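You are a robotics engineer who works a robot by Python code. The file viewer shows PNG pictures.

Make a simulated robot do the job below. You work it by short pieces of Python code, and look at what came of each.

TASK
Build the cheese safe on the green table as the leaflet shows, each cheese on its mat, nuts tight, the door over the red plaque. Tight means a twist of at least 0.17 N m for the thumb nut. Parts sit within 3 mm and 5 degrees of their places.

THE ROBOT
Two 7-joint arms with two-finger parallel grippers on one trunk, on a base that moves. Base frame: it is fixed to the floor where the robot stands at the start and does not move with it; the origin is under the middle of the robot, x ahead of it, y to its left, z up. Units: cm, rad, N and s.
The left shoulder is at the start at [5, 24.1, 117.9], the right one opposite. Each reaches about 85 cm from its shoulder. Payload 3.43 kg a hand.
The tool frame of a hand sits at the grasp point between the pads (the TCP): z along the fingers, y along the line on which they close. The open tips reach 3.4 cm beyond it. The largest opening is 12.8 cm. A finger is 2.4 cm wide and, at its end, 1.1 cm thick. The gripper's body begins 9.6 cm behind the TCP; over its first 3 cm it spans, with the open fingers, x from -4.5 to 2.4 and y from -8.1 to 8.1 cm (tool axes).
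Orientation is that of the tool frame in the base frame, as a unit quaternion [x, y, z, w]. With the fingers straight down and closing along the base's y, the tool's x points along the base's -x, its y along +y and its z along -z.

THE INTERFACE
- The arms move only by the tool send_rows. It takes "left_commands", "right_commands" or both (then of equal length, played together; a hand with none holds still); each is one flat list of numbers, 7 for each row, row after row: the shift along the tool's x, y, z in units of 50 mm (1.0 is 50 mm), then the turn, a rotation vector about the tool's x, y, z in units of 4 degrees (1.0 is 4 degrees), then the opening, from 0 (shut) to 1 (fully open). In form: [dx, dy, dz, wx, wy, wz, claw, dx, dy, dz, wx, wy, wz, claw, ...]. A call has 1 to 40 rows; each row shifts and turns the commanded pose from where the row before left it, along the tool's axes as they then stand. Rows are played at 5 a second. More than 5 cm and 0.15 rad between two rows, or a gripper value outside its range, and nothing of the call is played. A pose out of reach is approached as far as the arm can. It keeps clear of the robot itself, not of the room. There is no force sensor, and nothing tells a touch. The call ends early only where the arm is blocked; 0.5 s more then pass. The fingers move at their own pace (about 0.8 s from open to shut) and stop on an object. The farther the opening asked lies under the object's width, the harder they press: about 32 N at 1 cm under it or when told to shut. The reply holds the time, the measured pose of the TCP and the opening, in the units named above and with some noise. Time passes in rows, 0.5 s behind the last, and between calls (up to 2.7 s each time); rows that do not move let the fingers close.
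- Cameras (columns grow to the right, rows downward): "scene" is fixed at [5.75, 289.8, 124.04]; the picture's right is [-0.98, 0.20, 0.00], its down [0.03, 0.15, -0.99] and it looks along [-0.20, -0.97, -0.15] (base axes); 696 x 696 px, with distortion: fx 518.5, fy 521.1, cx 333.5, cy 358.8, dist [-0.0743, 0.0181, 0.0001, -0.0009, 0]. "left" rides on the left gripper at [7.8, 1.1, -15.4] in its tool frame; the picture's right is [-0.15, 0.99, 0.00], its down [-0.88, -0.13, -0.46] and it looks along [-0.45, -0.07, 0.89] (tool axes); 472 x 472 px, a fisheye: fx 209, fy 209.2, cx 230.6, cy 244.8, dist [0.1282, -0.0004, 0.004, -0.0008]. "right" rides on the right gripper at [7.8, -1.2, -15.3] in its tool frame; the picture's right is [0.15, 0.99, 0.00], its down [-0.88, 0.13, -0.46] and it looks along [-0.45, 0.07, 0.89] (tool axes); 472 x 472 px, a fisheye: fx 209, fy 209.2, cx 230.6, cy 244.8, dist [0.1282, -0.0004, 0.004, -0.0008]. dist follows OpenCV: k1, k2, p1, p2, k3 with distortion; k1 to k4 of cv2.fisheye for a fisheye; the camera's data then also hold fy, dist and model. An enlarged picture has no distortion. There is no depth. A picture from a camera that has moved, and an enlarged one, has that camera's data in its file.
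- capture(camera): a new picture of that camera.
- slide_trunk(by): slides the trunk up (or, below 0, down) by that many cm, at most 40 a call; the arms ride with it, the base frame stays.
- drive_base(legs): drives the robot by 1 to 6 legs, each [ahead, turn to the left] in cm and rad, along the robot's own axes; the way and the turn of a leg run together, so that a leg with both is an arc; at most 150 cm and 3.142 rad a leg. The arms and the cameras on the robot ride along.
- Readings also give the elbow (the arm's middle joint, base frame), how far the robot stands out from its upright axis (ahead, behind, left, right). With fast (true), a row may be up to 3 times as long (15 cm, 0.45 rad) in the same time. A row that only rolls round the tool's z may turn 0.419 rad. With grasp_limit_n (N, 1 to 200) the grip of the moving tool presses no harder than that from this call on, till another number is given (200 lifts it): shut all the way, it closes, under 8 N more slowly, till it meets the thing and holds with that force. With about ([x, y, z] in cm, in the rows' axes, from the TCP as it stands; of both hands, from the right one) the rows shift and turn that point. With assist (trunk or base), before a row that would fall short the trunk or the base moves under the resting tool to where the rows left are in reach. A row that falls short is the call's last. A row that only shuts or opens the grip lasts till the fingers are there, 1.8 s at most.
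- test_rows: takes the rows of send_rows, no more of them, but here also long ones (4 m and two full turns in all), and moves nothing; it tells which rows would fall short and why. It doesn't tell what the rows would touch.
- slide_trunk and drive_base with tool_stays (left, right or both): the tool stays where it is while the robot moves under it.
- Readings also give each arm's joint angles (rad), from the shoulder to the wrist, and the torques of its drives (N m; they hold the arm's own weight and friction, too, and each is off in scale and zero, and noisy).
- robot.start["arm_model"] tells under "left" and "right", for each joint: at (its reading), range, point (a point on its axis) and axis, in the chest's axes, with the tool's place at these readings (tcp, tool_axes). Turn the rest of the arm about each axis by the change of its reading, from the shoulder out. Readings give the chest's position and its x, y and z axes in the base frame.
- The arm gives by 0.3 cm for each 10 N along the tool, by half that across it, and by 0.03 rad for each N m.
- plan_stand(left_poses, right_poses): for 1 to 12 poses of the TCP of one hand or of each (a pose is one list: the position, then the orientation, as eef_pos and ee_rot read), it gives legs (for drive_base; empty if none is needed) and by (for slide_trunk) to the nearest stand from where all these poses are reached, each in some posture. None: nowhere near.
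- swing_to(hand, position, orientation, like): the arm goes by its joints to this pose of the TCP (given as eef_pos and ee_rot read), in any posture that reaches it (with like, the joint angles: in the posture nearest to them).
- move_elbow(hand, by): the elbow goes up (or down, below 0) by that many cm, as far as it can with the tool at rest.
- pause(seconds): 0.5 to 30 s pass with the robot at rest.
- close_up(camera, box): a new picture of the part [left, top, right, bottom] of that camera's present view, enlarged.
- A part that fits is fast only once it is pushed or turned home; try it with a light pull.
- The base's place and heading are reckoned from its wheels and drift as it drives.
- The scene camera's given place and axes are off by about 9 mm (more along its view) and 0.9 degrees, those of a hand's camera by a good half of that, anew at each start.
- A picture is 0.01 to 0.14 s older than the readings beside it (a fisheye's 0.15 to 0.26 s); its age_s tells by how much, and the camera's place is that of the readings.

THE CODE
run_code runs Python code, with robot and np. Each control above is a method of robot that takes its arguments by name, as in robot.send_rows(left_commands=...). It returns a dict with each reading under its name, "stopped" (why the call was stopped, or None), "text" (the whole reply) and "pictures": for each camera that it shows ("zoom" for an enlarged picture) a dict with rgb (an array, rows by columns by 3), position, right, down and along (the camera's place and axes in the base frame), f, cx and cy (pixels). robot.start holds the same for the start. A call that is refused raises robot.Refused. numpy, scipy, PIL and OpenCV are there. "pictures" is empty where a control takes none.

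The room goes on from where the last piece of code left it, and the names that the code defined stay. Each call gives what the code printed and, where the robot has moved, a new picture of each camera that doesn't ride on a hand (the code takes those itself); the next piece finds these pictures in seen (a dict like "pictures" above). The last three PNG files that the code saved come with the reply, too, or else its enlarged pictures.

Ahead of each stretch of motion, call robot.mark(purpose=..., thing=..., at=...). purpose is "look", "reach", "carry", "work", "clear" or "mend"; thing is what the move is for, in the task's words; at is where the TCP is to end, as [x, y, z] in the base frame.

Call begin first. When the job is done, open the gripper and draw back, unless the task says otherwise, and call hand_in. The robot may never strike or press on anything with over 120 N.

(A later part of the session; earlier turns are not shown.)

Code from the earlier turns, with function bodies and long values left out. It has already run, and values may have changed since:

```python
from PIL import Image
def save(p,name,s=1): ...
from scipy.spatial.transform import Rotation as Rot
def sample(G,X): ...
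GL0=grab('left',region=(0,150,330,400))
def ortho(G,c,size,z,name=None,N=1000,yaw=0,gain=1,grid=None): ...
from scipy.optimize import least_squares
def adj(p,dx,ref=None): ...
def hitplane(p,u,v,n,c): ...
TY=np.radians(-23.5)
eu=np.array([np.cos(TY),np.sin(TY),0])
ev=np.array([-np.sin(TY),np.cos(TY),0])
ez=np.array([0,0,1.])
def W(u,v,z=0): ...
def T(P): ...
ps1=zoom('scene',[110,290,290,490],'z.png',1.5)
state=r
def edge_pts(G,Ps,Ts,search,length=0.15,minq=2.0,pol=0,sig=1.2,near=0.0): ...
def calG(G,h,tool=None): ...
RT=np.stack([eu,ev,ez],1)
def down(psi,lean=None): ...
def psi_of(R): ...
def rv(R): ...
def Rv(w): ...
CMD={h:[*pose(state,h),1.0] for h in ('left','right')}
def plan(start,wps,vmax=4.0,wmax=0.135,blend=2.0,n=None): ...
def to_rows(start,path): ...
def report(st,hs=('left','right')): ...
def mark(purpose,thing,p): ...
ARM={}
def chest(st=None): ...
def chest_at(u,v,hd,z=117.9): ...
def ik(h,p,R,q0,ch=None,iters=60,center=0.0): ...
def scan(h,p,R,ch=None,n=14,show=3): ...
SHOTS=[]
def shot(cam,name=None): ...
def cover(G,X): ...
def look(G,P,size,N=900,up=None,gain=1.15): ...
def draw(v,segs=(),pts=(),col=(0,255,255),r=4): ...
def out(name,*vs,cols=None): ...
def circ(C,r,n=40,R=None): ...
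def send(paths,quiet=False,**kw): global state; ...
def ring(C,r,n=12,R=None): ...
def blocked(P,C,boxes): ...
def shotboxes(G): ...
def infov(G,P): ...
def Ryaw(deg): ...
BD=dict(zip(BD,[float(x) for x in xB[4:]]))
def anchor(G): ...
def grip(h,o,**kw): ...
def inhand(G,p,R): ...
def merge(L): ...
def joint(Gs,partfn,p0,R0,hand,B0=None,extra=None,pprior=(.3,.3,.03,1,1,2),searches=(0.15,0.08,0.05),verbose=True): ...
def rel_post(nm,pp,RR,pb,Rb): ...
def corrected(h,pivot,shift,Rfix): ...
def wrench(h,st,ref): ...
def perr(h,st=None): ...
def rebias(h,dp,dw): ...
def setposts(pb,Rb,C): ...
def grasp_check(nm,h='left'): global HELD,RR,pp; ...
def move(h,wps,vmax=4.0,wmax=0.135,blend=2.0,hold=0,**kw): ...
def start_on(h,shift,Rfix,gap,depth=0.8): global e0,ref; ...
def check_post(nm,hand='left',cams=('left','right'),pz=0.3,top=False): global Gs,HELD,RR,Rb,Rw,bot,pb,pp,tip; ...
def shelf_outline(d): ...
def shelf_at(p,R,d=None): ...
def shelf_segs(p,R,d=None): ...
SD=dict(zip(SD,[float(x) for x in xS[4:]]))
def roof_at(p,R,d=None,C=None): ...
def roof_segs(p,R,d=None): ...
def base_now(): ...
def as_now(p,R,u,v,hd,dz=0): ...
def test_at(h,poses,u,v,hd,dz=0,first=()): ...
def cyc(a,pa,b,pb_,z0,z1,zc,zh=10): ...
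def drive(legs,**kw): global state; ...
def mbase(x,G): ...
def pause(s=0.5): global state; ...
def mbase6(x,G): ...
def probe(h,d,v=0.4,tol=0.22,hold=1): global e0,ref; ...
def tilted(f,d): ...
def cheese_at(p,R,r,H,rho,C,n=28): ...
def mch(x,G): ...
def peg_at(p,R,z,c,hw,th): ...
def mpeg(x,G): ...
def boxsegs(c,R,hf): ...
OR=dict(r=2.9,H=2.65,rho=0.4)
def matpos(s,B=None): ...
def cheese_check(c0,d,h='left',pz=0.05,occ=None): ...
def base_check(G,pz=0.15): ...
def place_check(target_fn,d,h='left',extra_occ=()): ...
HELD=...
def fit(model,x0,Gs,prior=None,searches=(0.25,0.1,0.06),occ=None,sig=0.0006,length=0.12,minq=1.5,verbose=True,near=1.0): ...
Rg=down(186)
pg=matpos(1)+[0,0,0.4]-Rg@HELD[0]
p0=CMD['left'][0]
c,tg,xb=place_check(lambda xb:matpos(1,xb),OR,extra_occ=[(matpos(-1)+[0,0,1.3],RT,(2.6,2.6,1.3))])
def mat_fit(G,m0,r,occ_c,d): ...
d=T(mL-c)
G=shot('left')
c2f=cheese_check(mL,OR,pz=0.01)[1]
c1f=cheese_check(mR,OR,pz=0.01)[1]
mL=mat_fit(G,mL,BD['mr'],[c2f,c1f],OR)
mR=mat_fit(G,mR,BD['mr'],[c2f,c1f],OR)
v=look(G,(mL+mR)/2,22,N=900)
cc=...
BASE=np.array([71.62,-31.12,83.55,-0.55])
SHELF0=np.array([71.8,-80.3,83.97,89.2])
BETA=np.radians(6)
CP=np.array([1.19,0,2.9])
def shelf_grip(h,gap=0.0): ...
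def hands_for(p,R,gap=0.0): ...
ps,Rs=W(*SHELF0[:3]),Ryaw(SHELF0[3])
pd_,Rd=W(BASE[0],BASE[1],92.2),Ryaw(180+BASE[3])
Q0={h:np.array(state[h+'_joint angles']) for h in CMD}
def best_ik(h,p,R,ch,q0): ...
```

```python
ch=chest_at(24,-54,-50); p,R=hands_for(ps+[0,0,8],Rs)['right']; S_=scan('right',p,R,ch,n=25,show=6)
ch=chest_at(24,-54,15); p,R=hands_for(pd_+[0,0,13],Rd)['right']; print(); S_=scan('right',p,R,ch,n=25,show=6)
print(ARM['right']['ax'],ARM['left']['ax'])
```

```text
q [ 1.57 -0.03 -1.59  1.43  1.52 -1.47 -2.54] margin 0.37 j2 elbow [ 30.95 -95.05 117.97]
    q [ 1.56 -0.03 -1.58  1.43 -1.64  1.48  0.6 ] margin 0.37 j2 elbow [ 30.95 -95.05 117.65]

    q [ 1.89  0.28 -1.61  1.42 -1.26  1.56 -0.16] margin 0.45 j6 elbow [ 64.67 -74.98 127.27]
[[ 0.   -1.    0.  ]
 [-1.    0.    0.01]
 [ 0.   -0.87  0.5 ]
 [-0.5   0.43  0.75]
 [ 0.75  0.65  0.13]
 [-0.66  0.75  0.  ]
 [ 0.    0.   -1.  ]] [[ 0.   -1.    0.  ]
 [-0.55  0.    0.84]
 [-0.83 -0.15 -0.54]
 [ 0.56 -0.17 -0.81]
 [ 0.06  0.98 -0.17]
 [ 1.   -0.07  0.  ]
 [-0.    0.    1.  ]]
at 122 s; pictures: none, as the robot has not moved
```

```python
Q0['right']=np.array([1.89,0.28,-1.61,1.42,-1.26,1.56,-0.16])
for u0,v0 in ((24,-50),(23,-54),(22,-57)):
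    for hd in (-45,-52,-58):
        ch=chest_at(u0,v0,hd); s=''
        for dz in (0,21):
            for h,(p,R) in hands_for(ps+[0,0,dz],Rs).items():
                q,e,m,el=best_ik(h,p,R,ch,Q0[h]); s+=' | %s e%.1f m%.2f j%d q2 %.2f q4 %.2f'%(h[0],e,m.min(),m.argmin()+1,q[1],q[3])
        print(u0,v0,hd,s)
for u0,v0 in ((23,-54),):
    for hd in (5,12,20):
        ch=chest_at(u0,v0,hd); s=''
        for dz in (0,13):
            for h,(p,R) in hands_for(pd_+[0,0,dz],Rd).items():
                q,e,m,el=best_ik(h,p,R,ch,Q0[h]); s+=' | %s e%.1f m%.2f j%d q2 %.2f q4 %.2f'%(h[0],e,m.min(),m.argmin()+1,q[1],q[3])
        print('place',u0,v0,hd,s)
# lower shelf's front edge: one plane from the first left picture, one from the scene camera (start frame)
GL0c=calG(GL0,'left'); oL0=ortho(GL0c,[50,-25],160,85,None)
C0=GL0c['full']['position']; a,b=oL0['to'](335,532),oL0['to'](640,660)
n=np.cross(a-C0,b-C0); ps1a=adj(ps1,np.r_[1.04,-.15,-.32,np.radians([.24,-.4,-.39])])
for q in ((165,672),(460,540),(165,695)): print(T(hitplane(ps1a,q[0]/1.5,q[1]/1.5,n,n@C0)))
Image.fromarray(oL0['rgb'][380:760,250:850]).resize((1200,760)).save('a.png')
```

```text
24 -50 -45  | l e0.6 m0.27 j4 q2 0.12 q4 0.30 | r e0.0 m0.52 j2 q2 0.12 q4 1.45 | l e1.2 m0.04 j4 q2 0.01 q4 0.07 | r e0.0 m0.52 j2 q2 0.12 q4 1.41
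24 -50 -52  | l e0.0 m0.60 j6 q2 0.46 q4 0.72 | r e0.0 m0.35 j2 q2 -0.05 q4 1.30 | l e0.0 m0.26 j6 q2 0.40 q4 0.63 | r e0.0 m0.35 j2 q2 -0.05 q4 1.25
24 -50 -58  | l e0.0 m0.63 j6 q2 0.68 q4 0.94 | r e0.0 m0.21 j2 q2 -0.19 q4 1.16 | l e0.0 m0.29 j6 q2 0.64 q4 0.88 | r e0.0 m0.21 j2 q2 -0.19 q4 1.11
23 -54 -45  | l e0.0 m0.58 j6 q2 0.33 q4 0.62 | r e0.0 m0.42 j2 q2 0.02 q4 1.43 | l e0.0 m0.24 j6 q2 0.27 q4 0.50 | r e0.0 m0.43 j2 q2 0.03 q4 1.39
23 -54 -52  | l e0.0 m0.62 j6 q2 0.61 q4 0.91 | r e0.0 m0.27 j2 q2 -0.13 q4 1.29 | l e0.0 m0.29 j6 q2 0.57 q4 0.85 | r e0.0 m0.27 j2 q2 -0.13 q4 1.24
23 -54 -58  | l e0.0 m0.64 j6 q2 0.82 q4 1.09 | r e0.0 m0.13 j2 q2 -0.27 q4 1.15 | l e0.0 m0.29 j6 q2 0.78 q4 1.03 | r e0.0 m0.13 j2 q2 -0.27 q4 1.10
22 -57 -45  | l e0.0 m0.59 j6 q2 0.45 q4 0.76 | r e0.0 m0.34 j2 q2 -0.06 q4 1.39 | l e0.0 m0.27 j6 q2 0.40 q4 0.68 | r e0.0 m0.35 j2 q2 -0.05 q4 1.35
22 -57 -52  | l e0.0 m0.63 j6 q2 0.71 q4 1.01 | r e0.0 m0.19 j2 q2 -0.21 q4 1.25 | l e0.0 m0.29 j6 q2 0.67 q4 0.95 | r e0.0 m0.19 j2 q2 -0.21 q4 1.20
22 -57 -58  | l e0.0 m0.65 j6 q2 0.91 q4 1.17 | r e0.0 m0.06 j2 q2 -0.34 q4 1.12 | l e0.0 m0.28 j6 q2 0.87 q4 1.11 | r e0.0 m0.06 j2 q2 -0.35 q4 1.06
place 23 -54 5  | l e0.0 m0.58 j6 q2 0.91 q4 1.48 | r e0.0 m0.43 j2 q2 0.03 q4 1.23 | l e0.0 m0.37 j6 q2 0.85 q4 1.39 | r e0.0 m0.40 j2 q2 0.00 q4 1.13
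place 23 -54 12  | l e0.0 m0.59 j6 q2 0.69 q4 1.32 | r e0.0 m0.61 j2 q2 0.21 q4 1.40 | l e0.0 m0.39 j6 q2 0.63 q4 1.23 | r e0.0 m0.50 j6 q2 0.19 q4 1.30
place 23 -54 20  | l e0.0 m0.57 j6 q2 0.43 q4 1.11 | r e0.0 m0.67 j6 q2 0.42 q4 1.57 | l e0.0 m0.38 j6 q2 0.38 q4 1.00 | r e0.0 m0.51 j6 q2 0.40 q4 1.49
[56.27 19.65 45.62]
[ 57.78 -49.7   44.08]
[57.52 18.09 42.56]
at 122 s; pictures: a.png
```

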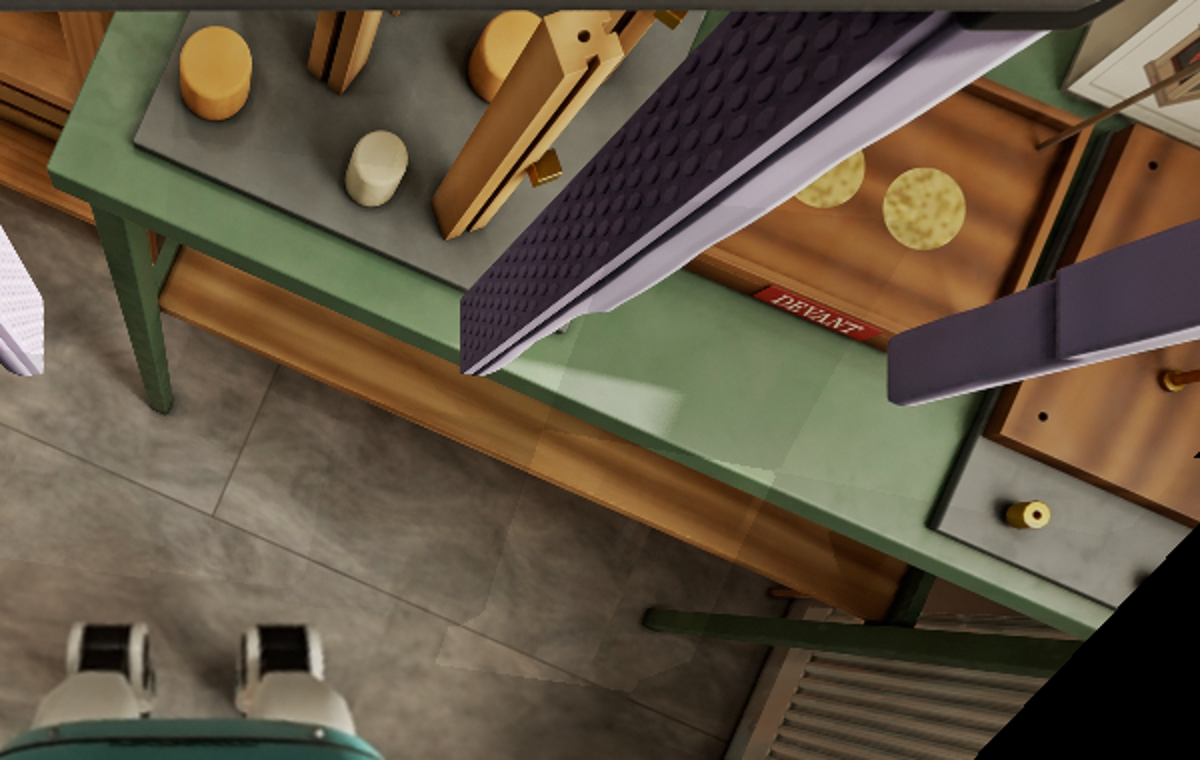

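```python
p0=CMD['left'][0]
mark('clear','orange cheese',W(74,-12,111))
ok=move('left',[dict(p=p0+[0,0,8],v=3),dict(p=W(71.6,-22,104),R=down(190)),dict(p=W(74,-12,111),R=down(215),o=7/12.8)])
HS=hands_for(ps,Rs)
mark('reach','shelf, by its two ends',HS['right'][0])
ok=ok and drive([[-16,0],[0,np.radians(-53.5)]])
b,h0=base_now(); D=Rv([0,0,h0]); hd=np.degrees(h0-TY)
pr=b+D@[40,-4,112]; Rr=Rv([0,0,np.radians(10)])@HS['right'][1]
q,e,m,el=best_ik('right',pr,Rr,chest(),Q0['right']); print(T(pr),q,e,m.min(),T(el))
def swing(h,p,R,like):
    global state
    state=robot.swing_to(hand=h,position=[float(x) for x in p],orientation=[float(x) for x in Rot.from_matrix(R).as_quat()],like=[float(x) for x in like])
    print(state['stopped'],{k:v for k,v in state.items() if k not in robot.start},state['clock']); CMD[h][0]=p.copy(); CMD[h][1]=R.copy(); report(state,[h])
if ok: swing('right',pr,Rr,q)
```

```text
t 125.1 rows 11 chest z 118.06
left T [ 74.05 -12.12 111.  ] psi -144.8 open 7.01 | err [ 0.05 -0.12  0.  ] deg [-0.11  0.2   0.21] q [2.007, 0.613, -1.702, 1.454, -1.227, 1.735, -1.726] tau [13.66, -1.3, 5.41, -1.69, -0.17, 0.02, 0.01]
base [  8.75 -34.  ] heading -53.2 None {} t 129.2
left T [ 54.48 -62.74 110.98] psi 159.5 open 7.01 | err [ 0.05 -0.15 -0.01] deg [ 0.   -0.06  0.04] q [2.009, 0.613, -1.702, 1.461, -1.229, 1.733, -1.721] tau [13.73, -0.4, 5.47, -2.1, -0.11, 0.07, -0.02]
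right T [  1.3  -77.63 115.71] psi 126.7 open 12.81 | err [ 0.18 -0.15  0.05] deg [0.   0.   0.01] q [-0.01, 2.086, 0.531, 2.103, -0.866, 1.693, -2.419] tau [4.85, 6.35, 4.62, -3.76, -0.04, 0.04, 0.03]
[ 29.53 -68.41 112.  ] [ 2.13  0.42 -1.66  1.77 -1.07  1.51  0.25] 0.0002884560706050887 0.5019267778009915 [ -1.06 -79.12 133.39]
None {} 133.7
right T [ 29.64 -68.43 111.96] psi 9.0 open 12.81 | err [ 0.11 -0.01 -0.04] deg [ 0.22  0.3  -0.18] q [2.103, 0.421, -1.635, 1.766, -1.087, 1.531, 0.258] tau [10.67, -0.09, 6.01, -2.83, -0.13, -0.15, -0.04]
at 134 s; pictures: scene
```

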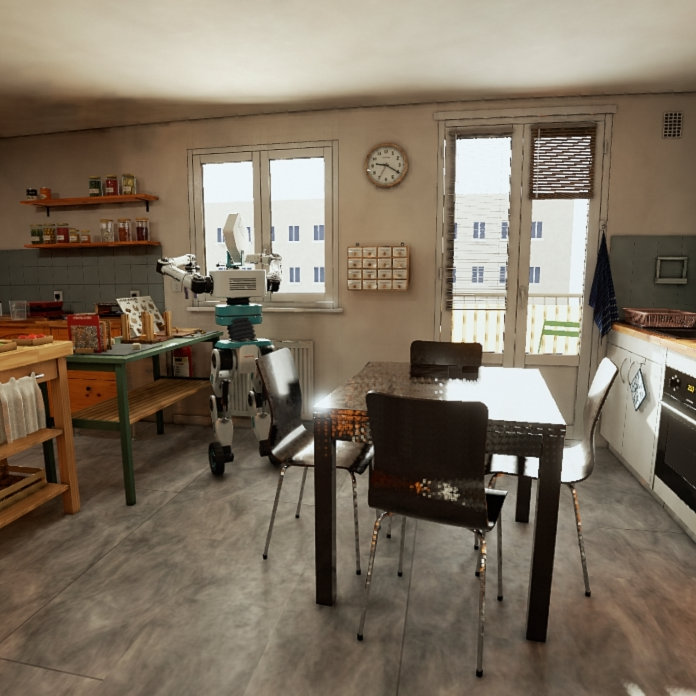

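```python
ok=drive([[24.0,np.radians(4)]])
def move2(wl,wr,vmax=4.0,wmax=0.135,blend=2.0,hold=0,**kw):
    n=max(len(plan(CMD['left'],wl,vmax,wmax,blend)),len(plan(CMD['right'],wr,vmax,wmax,blend)))
    P={h:plan(CMD[h],w,vmax,wmax,blend,n=n) for h,w in (('left',wl),('right',wr))}
    return send({h:p+[p[-1]]*hold for h,p in P.items()},**kw)
def test2(L):
    "L: list of {hand:(p,R)}"
    t=robot.test_rows(**{h+'_commands':to_rows(CMD[h],[(*x[h],CMD[h][2]) for x in L]) for h in ('left','right')}); print(t['text']); return t
OPN=7/12.8
HH=hands_for(ps+[0,0,12],Rs,gap=1.5)
t=test2([HH,hands_for(ps,Rs),hands_for(ps+[0,0,21],Rs)])
if ok and 'every row' in t['text']:
    mark('reach','shelf, by its two ends',HS['left'][0])
    ok=move2([dict(p=HH['left'][0],R=HH['left'][1],o=OPN)],[dict(p=HH['right'][0],R=HH['right'][1],o=OPN)],hold=2)
    GsL,GsR=shot('left'),shot('right'); save(GsL['full'],'l.png',2); save(GsR['full'],'r.png',2)
```

```text
base [ 23.87 -53.12] heading -49.3 None {} t 135.8
left T [ 71.3  -77.98 111.  ] psi 163.4 open 7.01 | err [-0.04  0.28  0.  ] deg [-0.06 -0.03  0.03] q [2.005, 0.614, -1.696, 1.461, -1.232, 1.735, -1.719] tau [13.95, -0.19, 5.57, -2.03, -0.1, 0.07, -0.03]
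right T [ 46.67 -85.35 111.95] psi 13.2 open 12.81 | err [-0.13  0.34 -0.02] deg [-0.04  0.06  0.03] q [2.103, 0.422, -1.634, 1.772, -1.091, 1.529, 0.26] tau [11.27, 0.37, 6.04, -2.92, -0.08, -0.12, -0.01]
every row is in reach
t 137.7 rows 9 chest z 118.08
left T [ 85.3  -80.23  97.85] psi 179.3 open 7.01 | err [-0.32  0.26 -0.13] deg [-0.12  0.07  0.16] q [1.696, 0.49, -1.754, 0.778, -1.309, 1.607, -2.016] tau [17.69, 0.19, 3.82, -1.03, -0.06, 0.02, 0.07]
right T [ 57.76 -79.75  97.94] psi -0.7 open 7.02 | err [-0.23  0.35 -0.04] deg [-0.12 -0.01  0.12] q [1.878, 0.016, -1.812, 1.513, -1.306, 1.278, 0.595] tau [11.96, 1.12, 5.93, -1.91, -0.19, -0.2, 0.05]
at 138 s; pictures: scene, l.png, r.png
```

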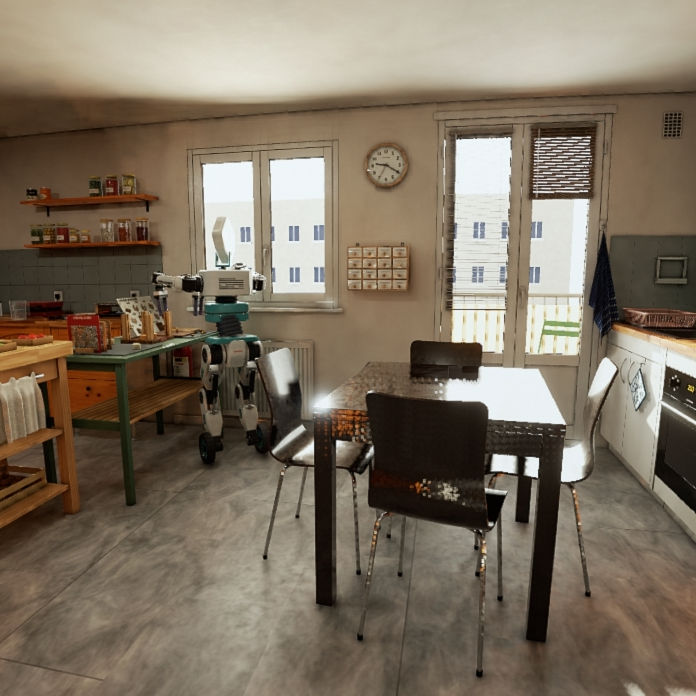

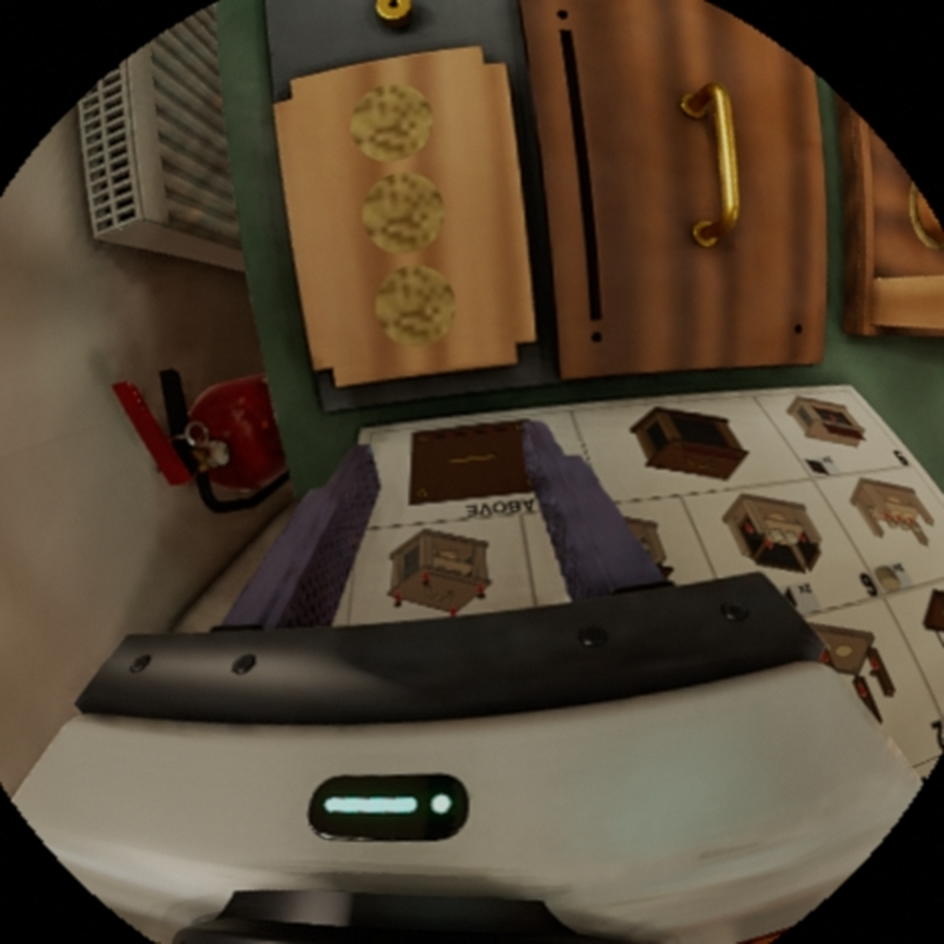

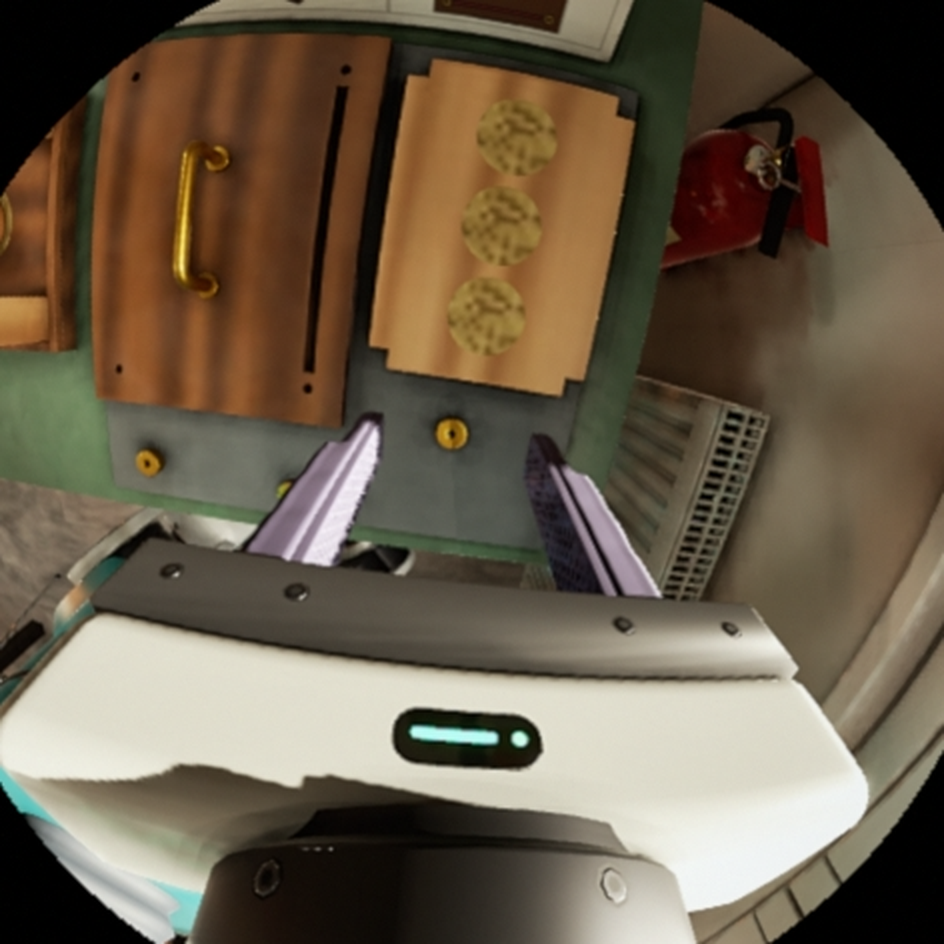

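```python
msh=lambda x,G: shelf_at(W(*x[:3]),Ryaw(x[3]))
oq=ortho(GsL,W(72,-78),30,83.97,None,N=600,yaw=TY)
SH={}
for h,GG in (('left',GsL),('right',GsR)):
    SH[h]=fit(msh,SHELF0,[GG],prior=[2,2,.3,2],searches=(1.1,0.5,0.2,0.08,0.05),near=0.3)
xs=fit(lambda x,G: shelf_at(W(*x[:3]),Ryaw(x[3]),dict(zip(SD,x[4:]))),[*(SH['left']+SH['right'])/2,*SD.values()],[GsL,GsR],prior=[1,1,.3,2]+[.1]*7,searches=(0.15,0.08))
vs=[]
for h,GG in (('left',GsL),('right',GsR)):
    v=look(GG,W(*SH[h][:3]),30,N=800); draw(v,shelf_segs(W(*SH[h][:3]),Ryaw(SH[h][3]))); vs.append(v)
out('a.png',*vs)
# leaflet, rectified on its own plane
lo=W(86.5,-65,82); up_=np.cos(np.radians(30))*ez+np.sin(np.radians(30))*eu
uu,vv=np.meshgrid(np.linspace(22,-23,1800),np.linspace(22,-1,920)); X=lo+uu[...,None]*ev+vv[...,None]*up_
cover(GsL,X[::30,::30]); Image.fromarray((255*(sample(GsL,X)/255.)**(1/1.3)).astype(np.uint8)).save('b.png')
```

```text
fit [71.04, -81.432, 83.896, 88.125] 
 sd [0.003, 0.003, 0.009, 0.025] [(112, 112, 0.37)]
fit [71.045, -81.466, 83.983, 88.135] 
 sd [0.003, 0.003, 0.008, 0.024] [(112, 112, 0.21)]
fit [71.049, -81.449, 83.948, 88.168, 10.826, 7.815, 9.418, 6.41, 0.747, 6.218, 2.704] 
 sd [0.002, 0.003, 0.009, 0.021, 0.004, 0.005, 0.007, 0.007, 0.1, 0.004, 0.003] [(112, 108, 0.8), (112, 111, 0.72)]
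at 138 s; pictures: a.png, b.png
```

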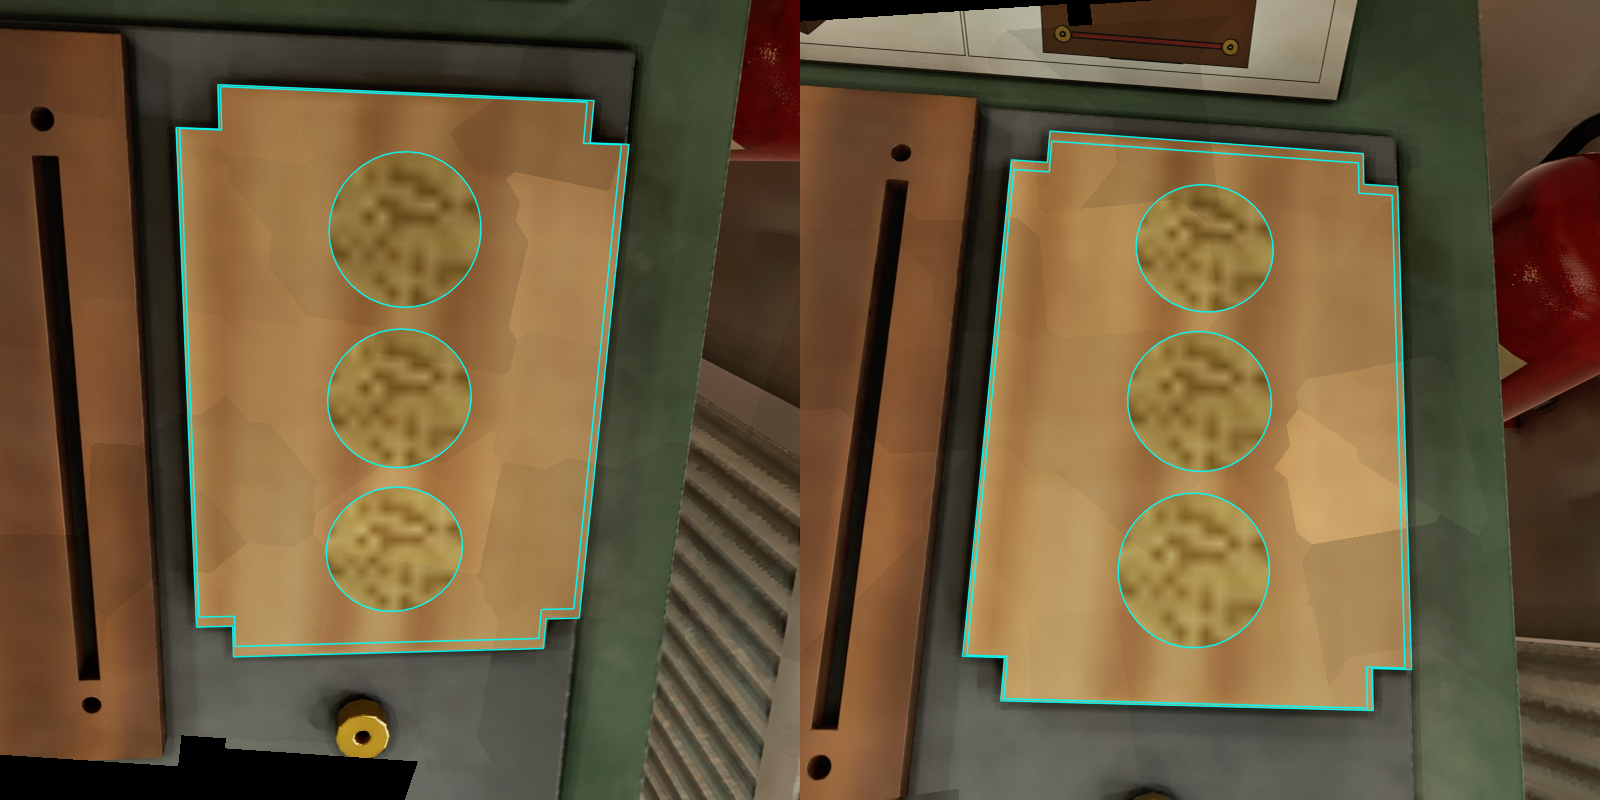

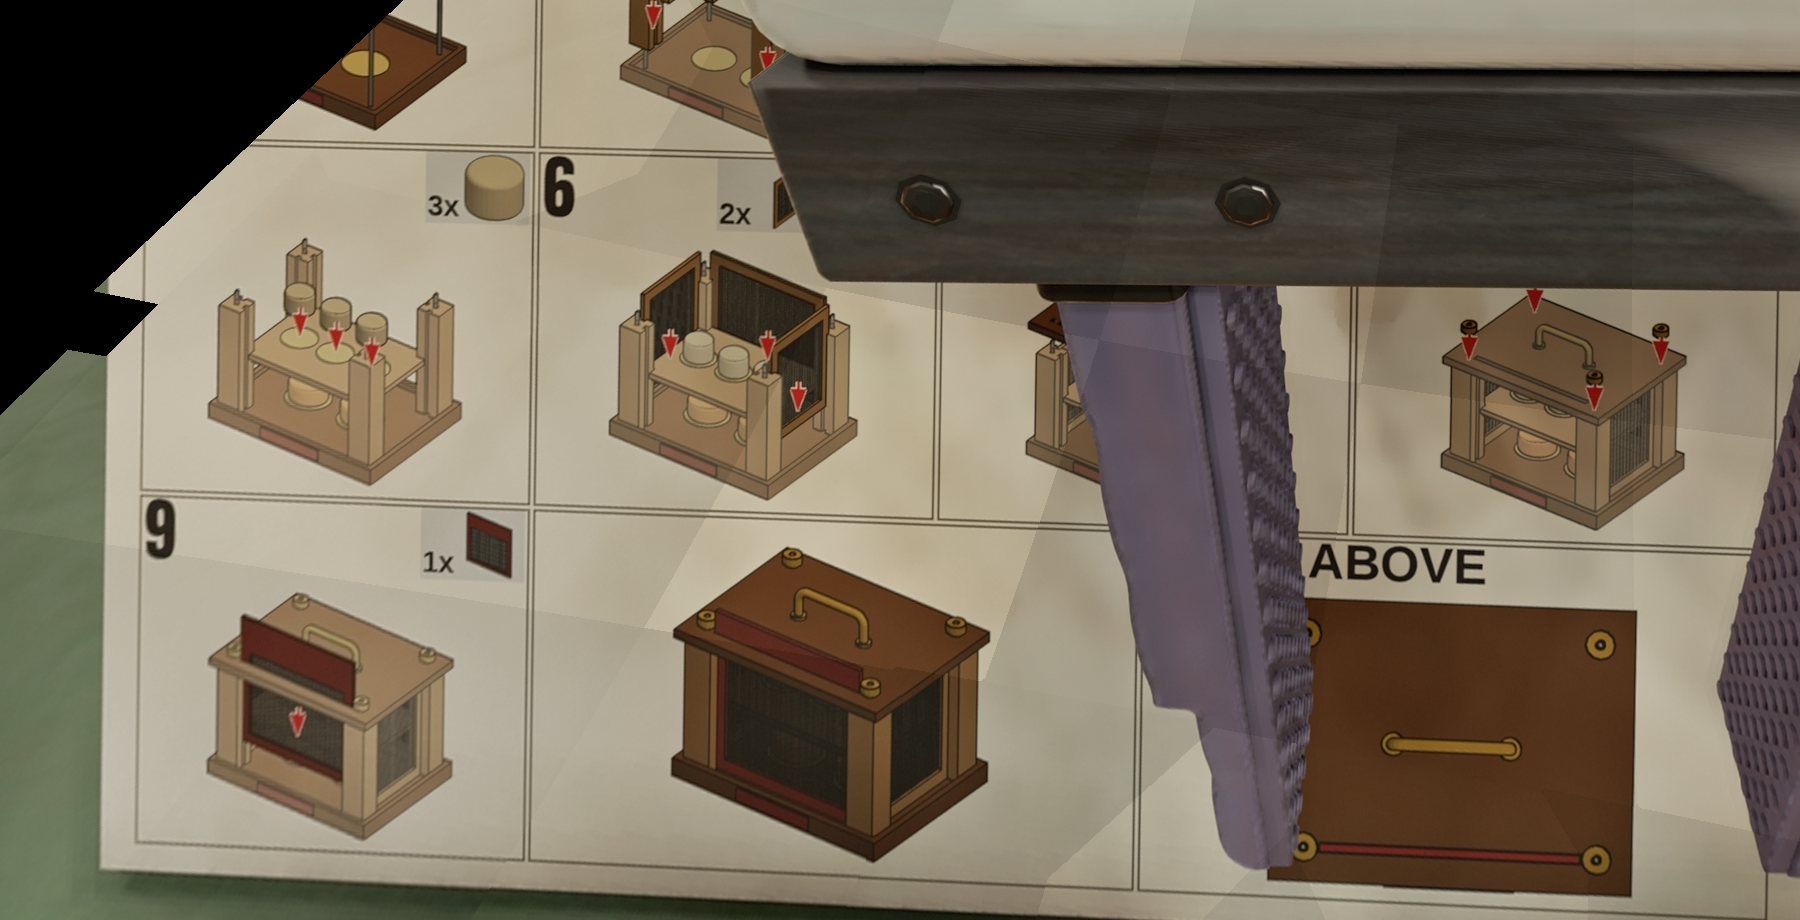

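```python
BETA=np.radians(4.5); CP=np.array([1.19,0,3.08])
anchor(GsL); anchor(GsR)
# keep what is seen of the roof and the nuts for later
for GG in (GsL,GsR): cover(GG,np.array([W(a,b,84) for a in np.linspace(47,86,20) for b in np.linspace(-84,-48,20)]))
def goal(h,dz,gap): x=SH[h]; return hands_for(W(*x[:3])+[0,0,dz],Ryaw(x[3]),gap)[h]
W_={h:[dict(p=goal(h,3,0.6)[0],R=goal(h,3,0.6)[1],v=3),dict(p=goal(h,0.05,0.5)[0],v=1.2)] for h in CMD}
ok=move2(W_['left'],W_['right'],hold=2)
def shelf_rel(x0=None,six=False,extra=None,pz=.3):
    res={}
    for h in ('left','right'):
        G=shot(h); tp_,tR=G['tool']
        if x0 is None: p0,R0=tp_+tR@SHELD[h][0],tR@SHELD[h][1]
        else: p0,R0=W(*x0[h][:3]),Ryaw(x0[h][3])
        x=fit(lambda x,G: shelf_at(p0+RT@x[:3],Rv(RT@np.radians(x[3:]))@R0),np.zeros(6),[G],prior=[.5,.5,pz,1,1,1.5] if six else [.5,.5,pz,.15,.15,1],searches=(0.35,0.15,0.06),verbose=False,occ=extra)
        p,R=p0+RT@x[:3],Rv(RT@np.radians(x[3:]))@R0; res[h]=(G,p,R); s=-1 if h=='left' else 1
        cs=[R.T@(tp_+tR@[1.19,y,3.4]-p) for y in (-4,4)]
        print(h,'shelf',T(p),'tilt',np.degrees(T(rv(R@Rv([0,0,np.arctan2(R[1,0],R[0,0])]).T)))[:2],'yaw %.2f'%psi_of(R),'| tips: across',[round(c[0],2) for c in cs],'gap',[round(s*c[1]-SD['sl'],2) for c in cs],'below bottom',[round(-c[2]-SD['th'],2) for c in cs],len(fit.O[0][1]))
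    return res
SR=shelf_rel(SH)
vs=[]
for h in SR:
    G,p,R=SR[h]; v=look(G,p+R@[0,(-1 if h=='left' else 1)*9,0],22,N=800); draw(v,shelf_segs(p,R)); vs.append(v)
out('a.png',*vs)
```

```text
t 139.8 rows 10 chest z 118.09
left T [ 83.79 -82.08  86.18] psi 178.2 open 7.01 | err [-0.   -0.23  0.  ] deg [-0.02 -0.27  0.06] q [1.513, 0.424, -1.812, 0.757, -1.344, 1.382, -2.009] tau [17.53, 0.97, 3.86, -0.94, -0.02, 0.12, -0.01]
right T [ 58.3  -80.81  86.26] psi -1.7 open 7.02 | err [ 0.    0.24 -0.  ] deg [ 0.08 -0.07  0.16] q [1.686, -0.049, -1.984, 1.412, -1.422, 1.114, 0.585] tau [13.34, 0.06, 6.01, -1.05, -0.09, -0.11, 0.05]
left shelf [ 71.02 -81.52  83.97] tilt [0.09 0.04] yaw 88.07 | tips: across [np.float64(-4.13), np.float64(3.87)] gap [np.float64(0.61), np.float64(0.6)] below bottom [np.float64(0.31), np.float64(0.33)] 81
right shelf [ 70.93 -81.43  84.  ] tilt [ 0.07 -0.19] yaw 88.08 | tips: across [np.float64(4.12), np.float64(-3.88)] gap [np.float64(0.41), np.float64(0.37)] below bottom [np.float64(0.23), np.float64(0.24)] 84
at 140 s; pictures: scene, a.png
```

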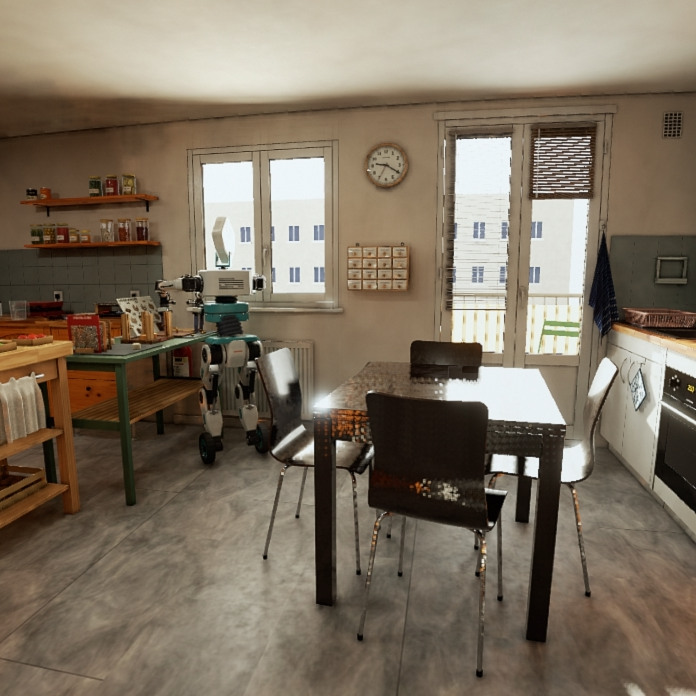

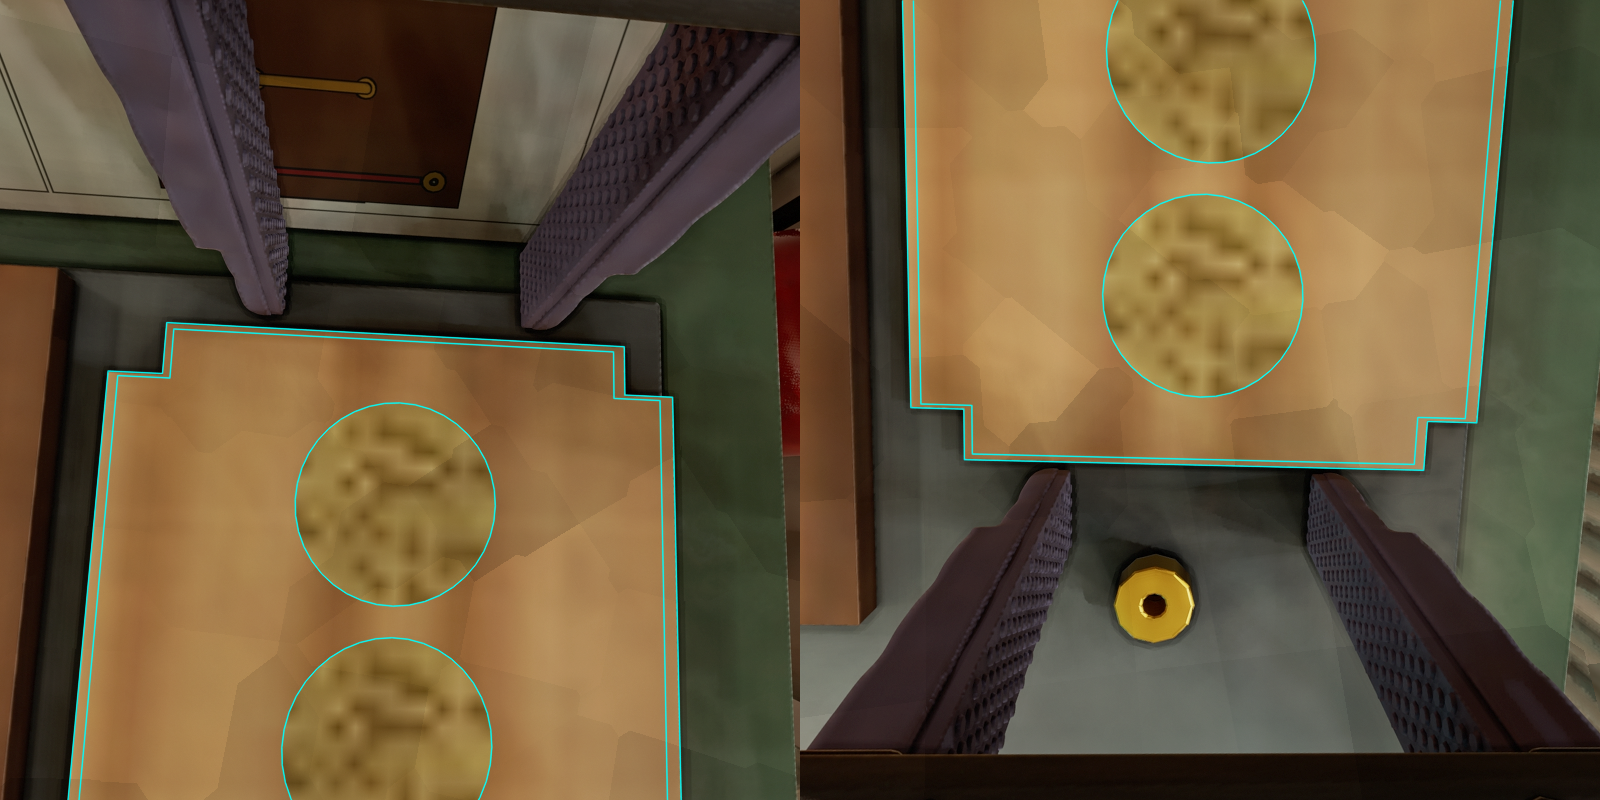

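```python
Rs=Ryaw(88.08); ref=state; E0={h:perr(h) for h in CMD}
mark('reach','shelf, pressed between both hands',CMD['left'][0])
d1={'left':Rs@[0.13,0.6,0.0],'right':Rs@[-0.12,-0.39,-0.08]}; d2={'left':Rs@[0,0.38,0],'right':Rs@[0,-0.38,0]}
P={h:[(CMD[h][0]+d1[h]*a+d2[h]*b,CMD[h][1],OPN) for a,b in ((.6,0),(1,0),(1,.5),(1,1),(1,1),(1,1))] for h in CMD}
ok=send(P)
for h in CMD: print(h,'lag',perr(h)-E0[h],'wrench',wrench(h,state,ref))
SR=shelf_rel(SH,six=True)
SHELD={h:inhand(*SR[h]) for h in SR}
```

```text
t 141.1 rows 6 chest z 118.09
left T [ 83.19 -81.83  86.41] psi 178.3 open 7.02 | err [ 0.38 -0.15  0.23] deg [-0.04 -0.74  0.17] q [1.524, 0.457, -1.819, 0.841, -1.358, 1.368, -1.953] tau [15.96, -2.17, 4.76, 1.15, 1.4, 0.62, -0.03]
right T [ 58.84 -81.06  86.24] psi -1.7 open 7.02 | err [-0.22  0.14  0.06] deg [0.08 0.52 0.16] q [1.677, -0.066, -1.979, 1.37, -1.41, 1.129, 0.56] tau [13.49, -1.01, 7.3, -2.89, -0.84, -1.58, -0.02]
left lag [0.38 0.08 0.23] wrench (array([4.76, 2.82, 0.83]), array([-0.56, -0.51,  0.06]))
right lag [-0.22 -0.11  0.06] wrench (array([-11.33,  -0.31,   3.42]), array([-0.14, -0.93, -0.1 ]))
left shelf [ 71.11 -81.47  84.07] tilt [ 0.12 -0.01] yaw 88.31 | tips: across [np.float64(-3.98), np.float64(4.02)] gap [np.float64(-0.13), np.float64(-0.13)] below bottom [np.float64(0.27), np.float64(0.29)] 81
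right shelf [ 71.02 -81.45  84.02] tilt [ 0.15 -0.15] yaw 88.34 | tips: across [np.float64(3.92), np.float64(-4.08)] gap [np.float64(-0.12), np.float64(-0.12)] below bottom [np.float64(0.26), np.float64(0.25)] 81
at 141 s; pictures: scene, 1798_zoom.png, 1799_zoom.png, 1800_zoom.png
```

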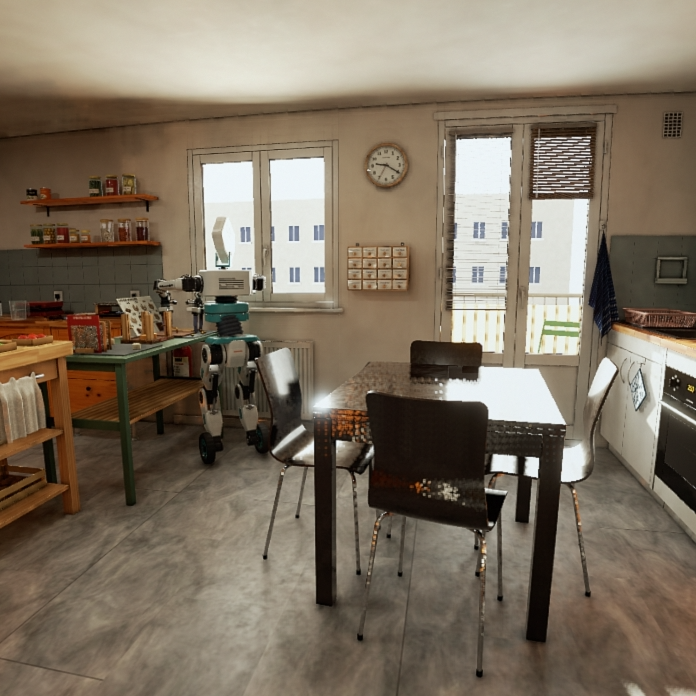

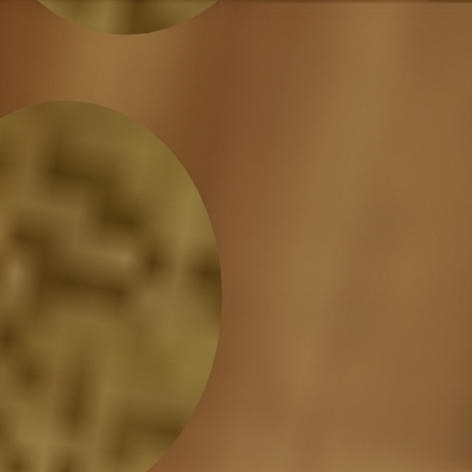

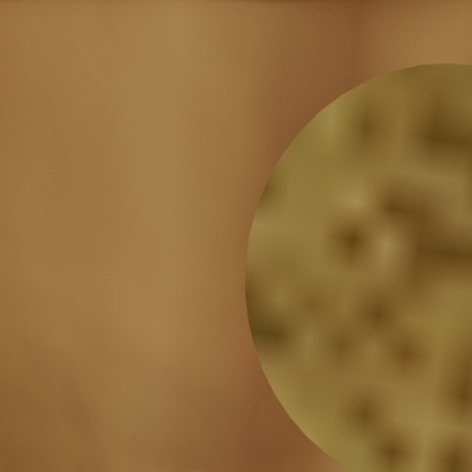

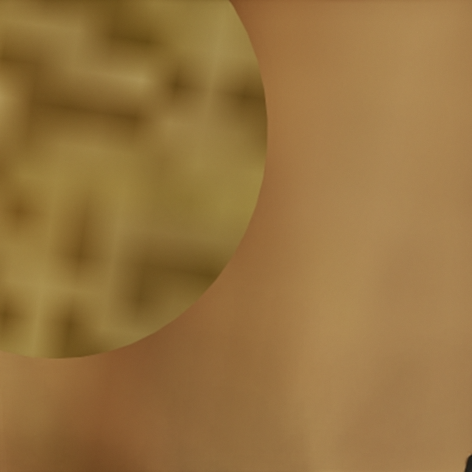

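```python
def wristF(h,st,ref): d=np.array(st[h+'_joint torques'])-np.array(ref[h+'_joint torques']); return round(float(np.hypot(d[4]/max(.5,abs(np.sin(st[h+'_joint angles'][5]))),d[5])/0.265),1)
FREE=ref
P={}
for h in CMD:
    s=-1 if h=='left' else 1; p,R,o=CMD[h]; piv=p+R@CP; P[h]=[]
    for a,z in ((.5,0),(1,0),(1,0),(1,.4),(1,1.1),(1,1.8),(1,2),(1,2),(1,2)):
        Rf=Rv(Rs@np.array([-s*np.radians(1.0)*a,0,0])); P[h].append((piv+Rs@[0,-s*0.3*a,0]+[0,0,z]+Rf@(p-piv),Rf@R,OPN))
    print(h,Rs.T@R[:,2],Rs.T@P[h][-1][1][:,2])
mark('carry','shelf',P['left'][-1][0])
ok=send(P)
print([wristF(h,state,FREE) for h in CMD])
SR=shelf_rel(six=True); SHELD={h:inhand(*SR[h]) for h in SR}
S=shot('scene'); out('a.png',look(S,SR['left'][1],32,N=900))
```

```text
left [-0.    0.08 -1.  ] [-0.   0.1 -1. ]
right [ 0.   -0.08 -1.  ] [ 0.  -0.1 -1. ]
t 143.0 rows 9 chest z 118.08
left T [ 83.25 -81.65  88.28] psi 178.7 open 7.01 | err [0.69 0.03 0.13] deg [-0.01 -1.39  0.53] q [1.557, 0.468, -1.808, 0.857, -1.351, 1.407, -1.944] tau [15.0, -3.85, 5.49, 2.46, 2.82, 1.27, -0.02]
right T [ 58.85 -81.11  87.99] psi -1.6 open 7.02 | err [-0.46  0.1  -0.17] deg [0.09 1.63 0.3 ] q [1.707, -0.056, -1.955, 1.382, -1.389, 1.157, 0.553] tau [15.73, 0.17, 9.28, -4.93, -1.62, -2.65, 0.06]
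[11.7, 11.5]
left shelf [ 71.16 -81.35  85.9 ] tilt [ 0.21 -0.6 ] yaw 88.58 | tips: across [np.float64(-3.98), np.float64(4.02)] gap [np.float64(-0.14), np.float64(-0.14)] below bottom [np.float64(0.25), np.float64(0.26)] 82
right shelf [ 70.97 -81.45  85.87] tilt [ 0.15 -0.73] yaw 88.60 | tips: across [np.float64(3.92), np.float64(-4.08)] gap [np.float64(-0.13), np.float64(-0.12)] below bottom [np.float64(0.27), np.float64(0.26)] 80
at 143 s; pictures: scene, a.png
```

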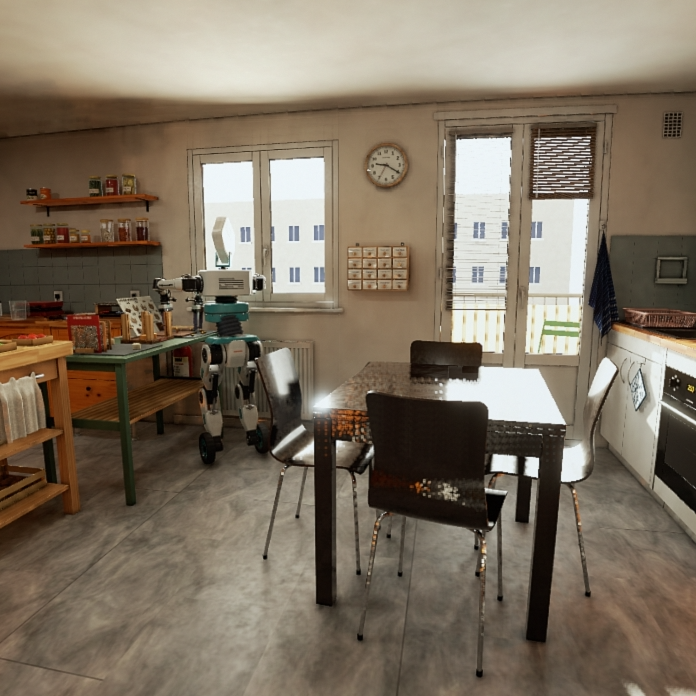

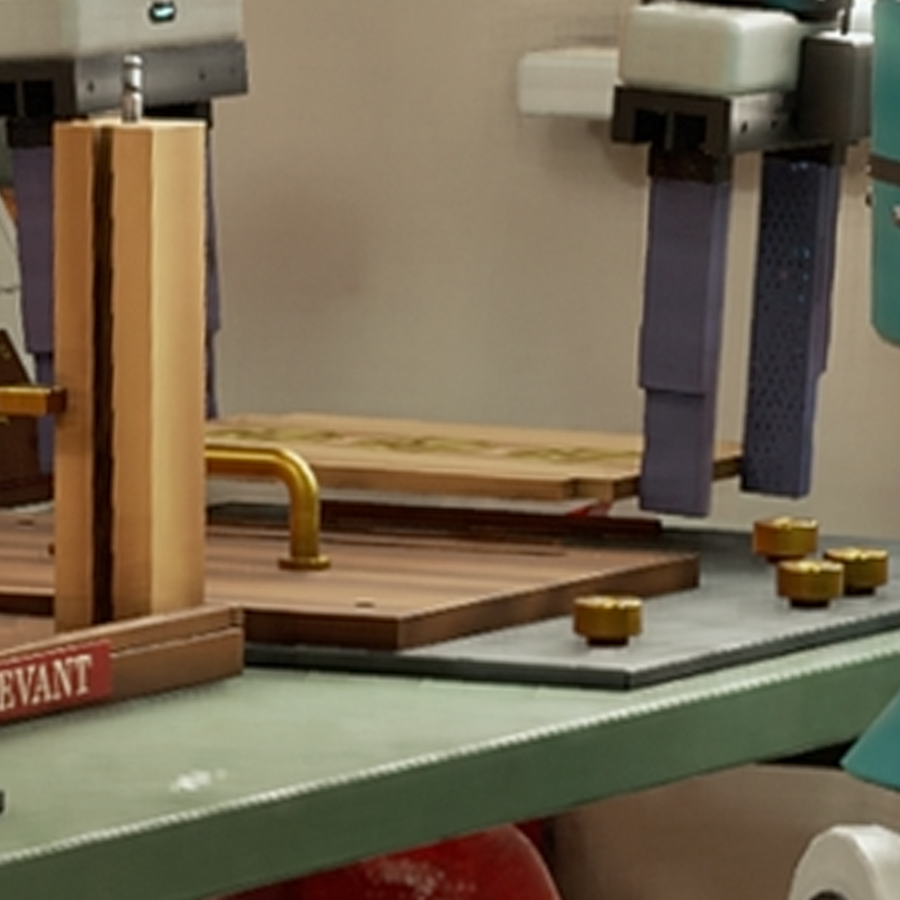

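```python
OBJ=[(SR['left'][1]+SR['right'][1])/2,Rv(rv(SR['right'][2]@SR['left'][2].T)/2)@SR['left'][2],OPN]
def both_paths(wps,vmax=2.6,wmax=0.06,blend=2.5,hold=0):
    rel={h:(OBJ[1].T@(CMD[h][0]-OBJ[0]),OBJ[1].T@CMD[h][1]) for h in CMD}
    path=plan(OBJ,wps,vmax,wmax,blend); path+=[path[-1]]*hold
    return {h:[(p+R@rel[h][0],R@rel[h][1],OPN) for p,R,o in path] for h in CMD},path[-1]
def move_obj(wps,**kw):
    P,end=both_paths(wps,**kw); ok=send(P); OBJ[0],OBJ[1]=end[0],end[1]; return ok
b,h0=base_now(); TURN=np.radians(62); Dm=Rv([0,0,-TURN])
dest=W(71.78,-32.25,106); pre=b+Dm@(dest-b); Rpre=Dm@Ryaw(178.4); print(T(pre),psi_of(Rpre))
wps=[dict(p=OBJ[0]+[0,0,4]),dict(p=pre,R=Rpre)]
P,end=both_paths(wps); t=robot.test_rows(**{h+'_commands':to_rows(CMD[h],P[h]) for h in P}); print(t['text'])
if 'every row' in t['text']:
    mark('carry','shelf onto the pegs of the posts',W(71.78,-20.3,94.6))
    ok=move_obj(wps); print([wristF(h,state,FREE) for h in CMD])
    SR=shelf_rel(six=True); SHELD={h:inhand(*SR[h]) for h in SR}
S=shot('scene'); out('a.png',look(S,OBJ[0],60,N=900))
```

```text
[ 64.84 -85.61 106.  ] 116.39999999999999
every row is in reach
t 145.9 rows 13 chest z 118.13
left T [ 75.83 -80.25 108.  ] psi -153.8 open 7.02 | err [ 0.67  0.22 -0.13] deg [ 0.56 -1.21  0.33] q [1.93, 0.593, -1.74, 1.251, -1.225, 1.658, -1.168] tau [15.09, -6.23, 8.55, 1.42, 3.52, -1.09, -0.11]
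right T [ 54.02 -91.06 108.16] psi 26.3 open 7.02 | err [-0.35 -0.16 -0.25] deg [-0.36  1.26  0.3 ] q [1.958, 0.243, -1.695, 1.37, -1.185, 1.559, -0.202] tau [14.52, -2.39, 9.95, -3.47, 0.4, -3.64, 0.15]
[14.2, 13.4]
left shelf [ 64.92 -85.66 105.85] tilt [-0.02  0.32] yaw 116.28 | tips: across [np.float64(-3.97), np.float64(4.03)] gap [np.float64(-0.14), np.float64(-0.14)] below bottom [np.float64(0.24), np.float64(0.3)] 82
right shelf [ 64.92 -85.76 105.81] tilt [ 0.11 -0.01] yaw 116.29 | tips: across [np.float64(3.92), np.float64(-4.08)] gap [np.float64(-0.13), np.float64(-0.12)] below bottom [np.float64(0.19), np.float64(0.18)] 81
at 146 s; pictures: scene, a.png
```

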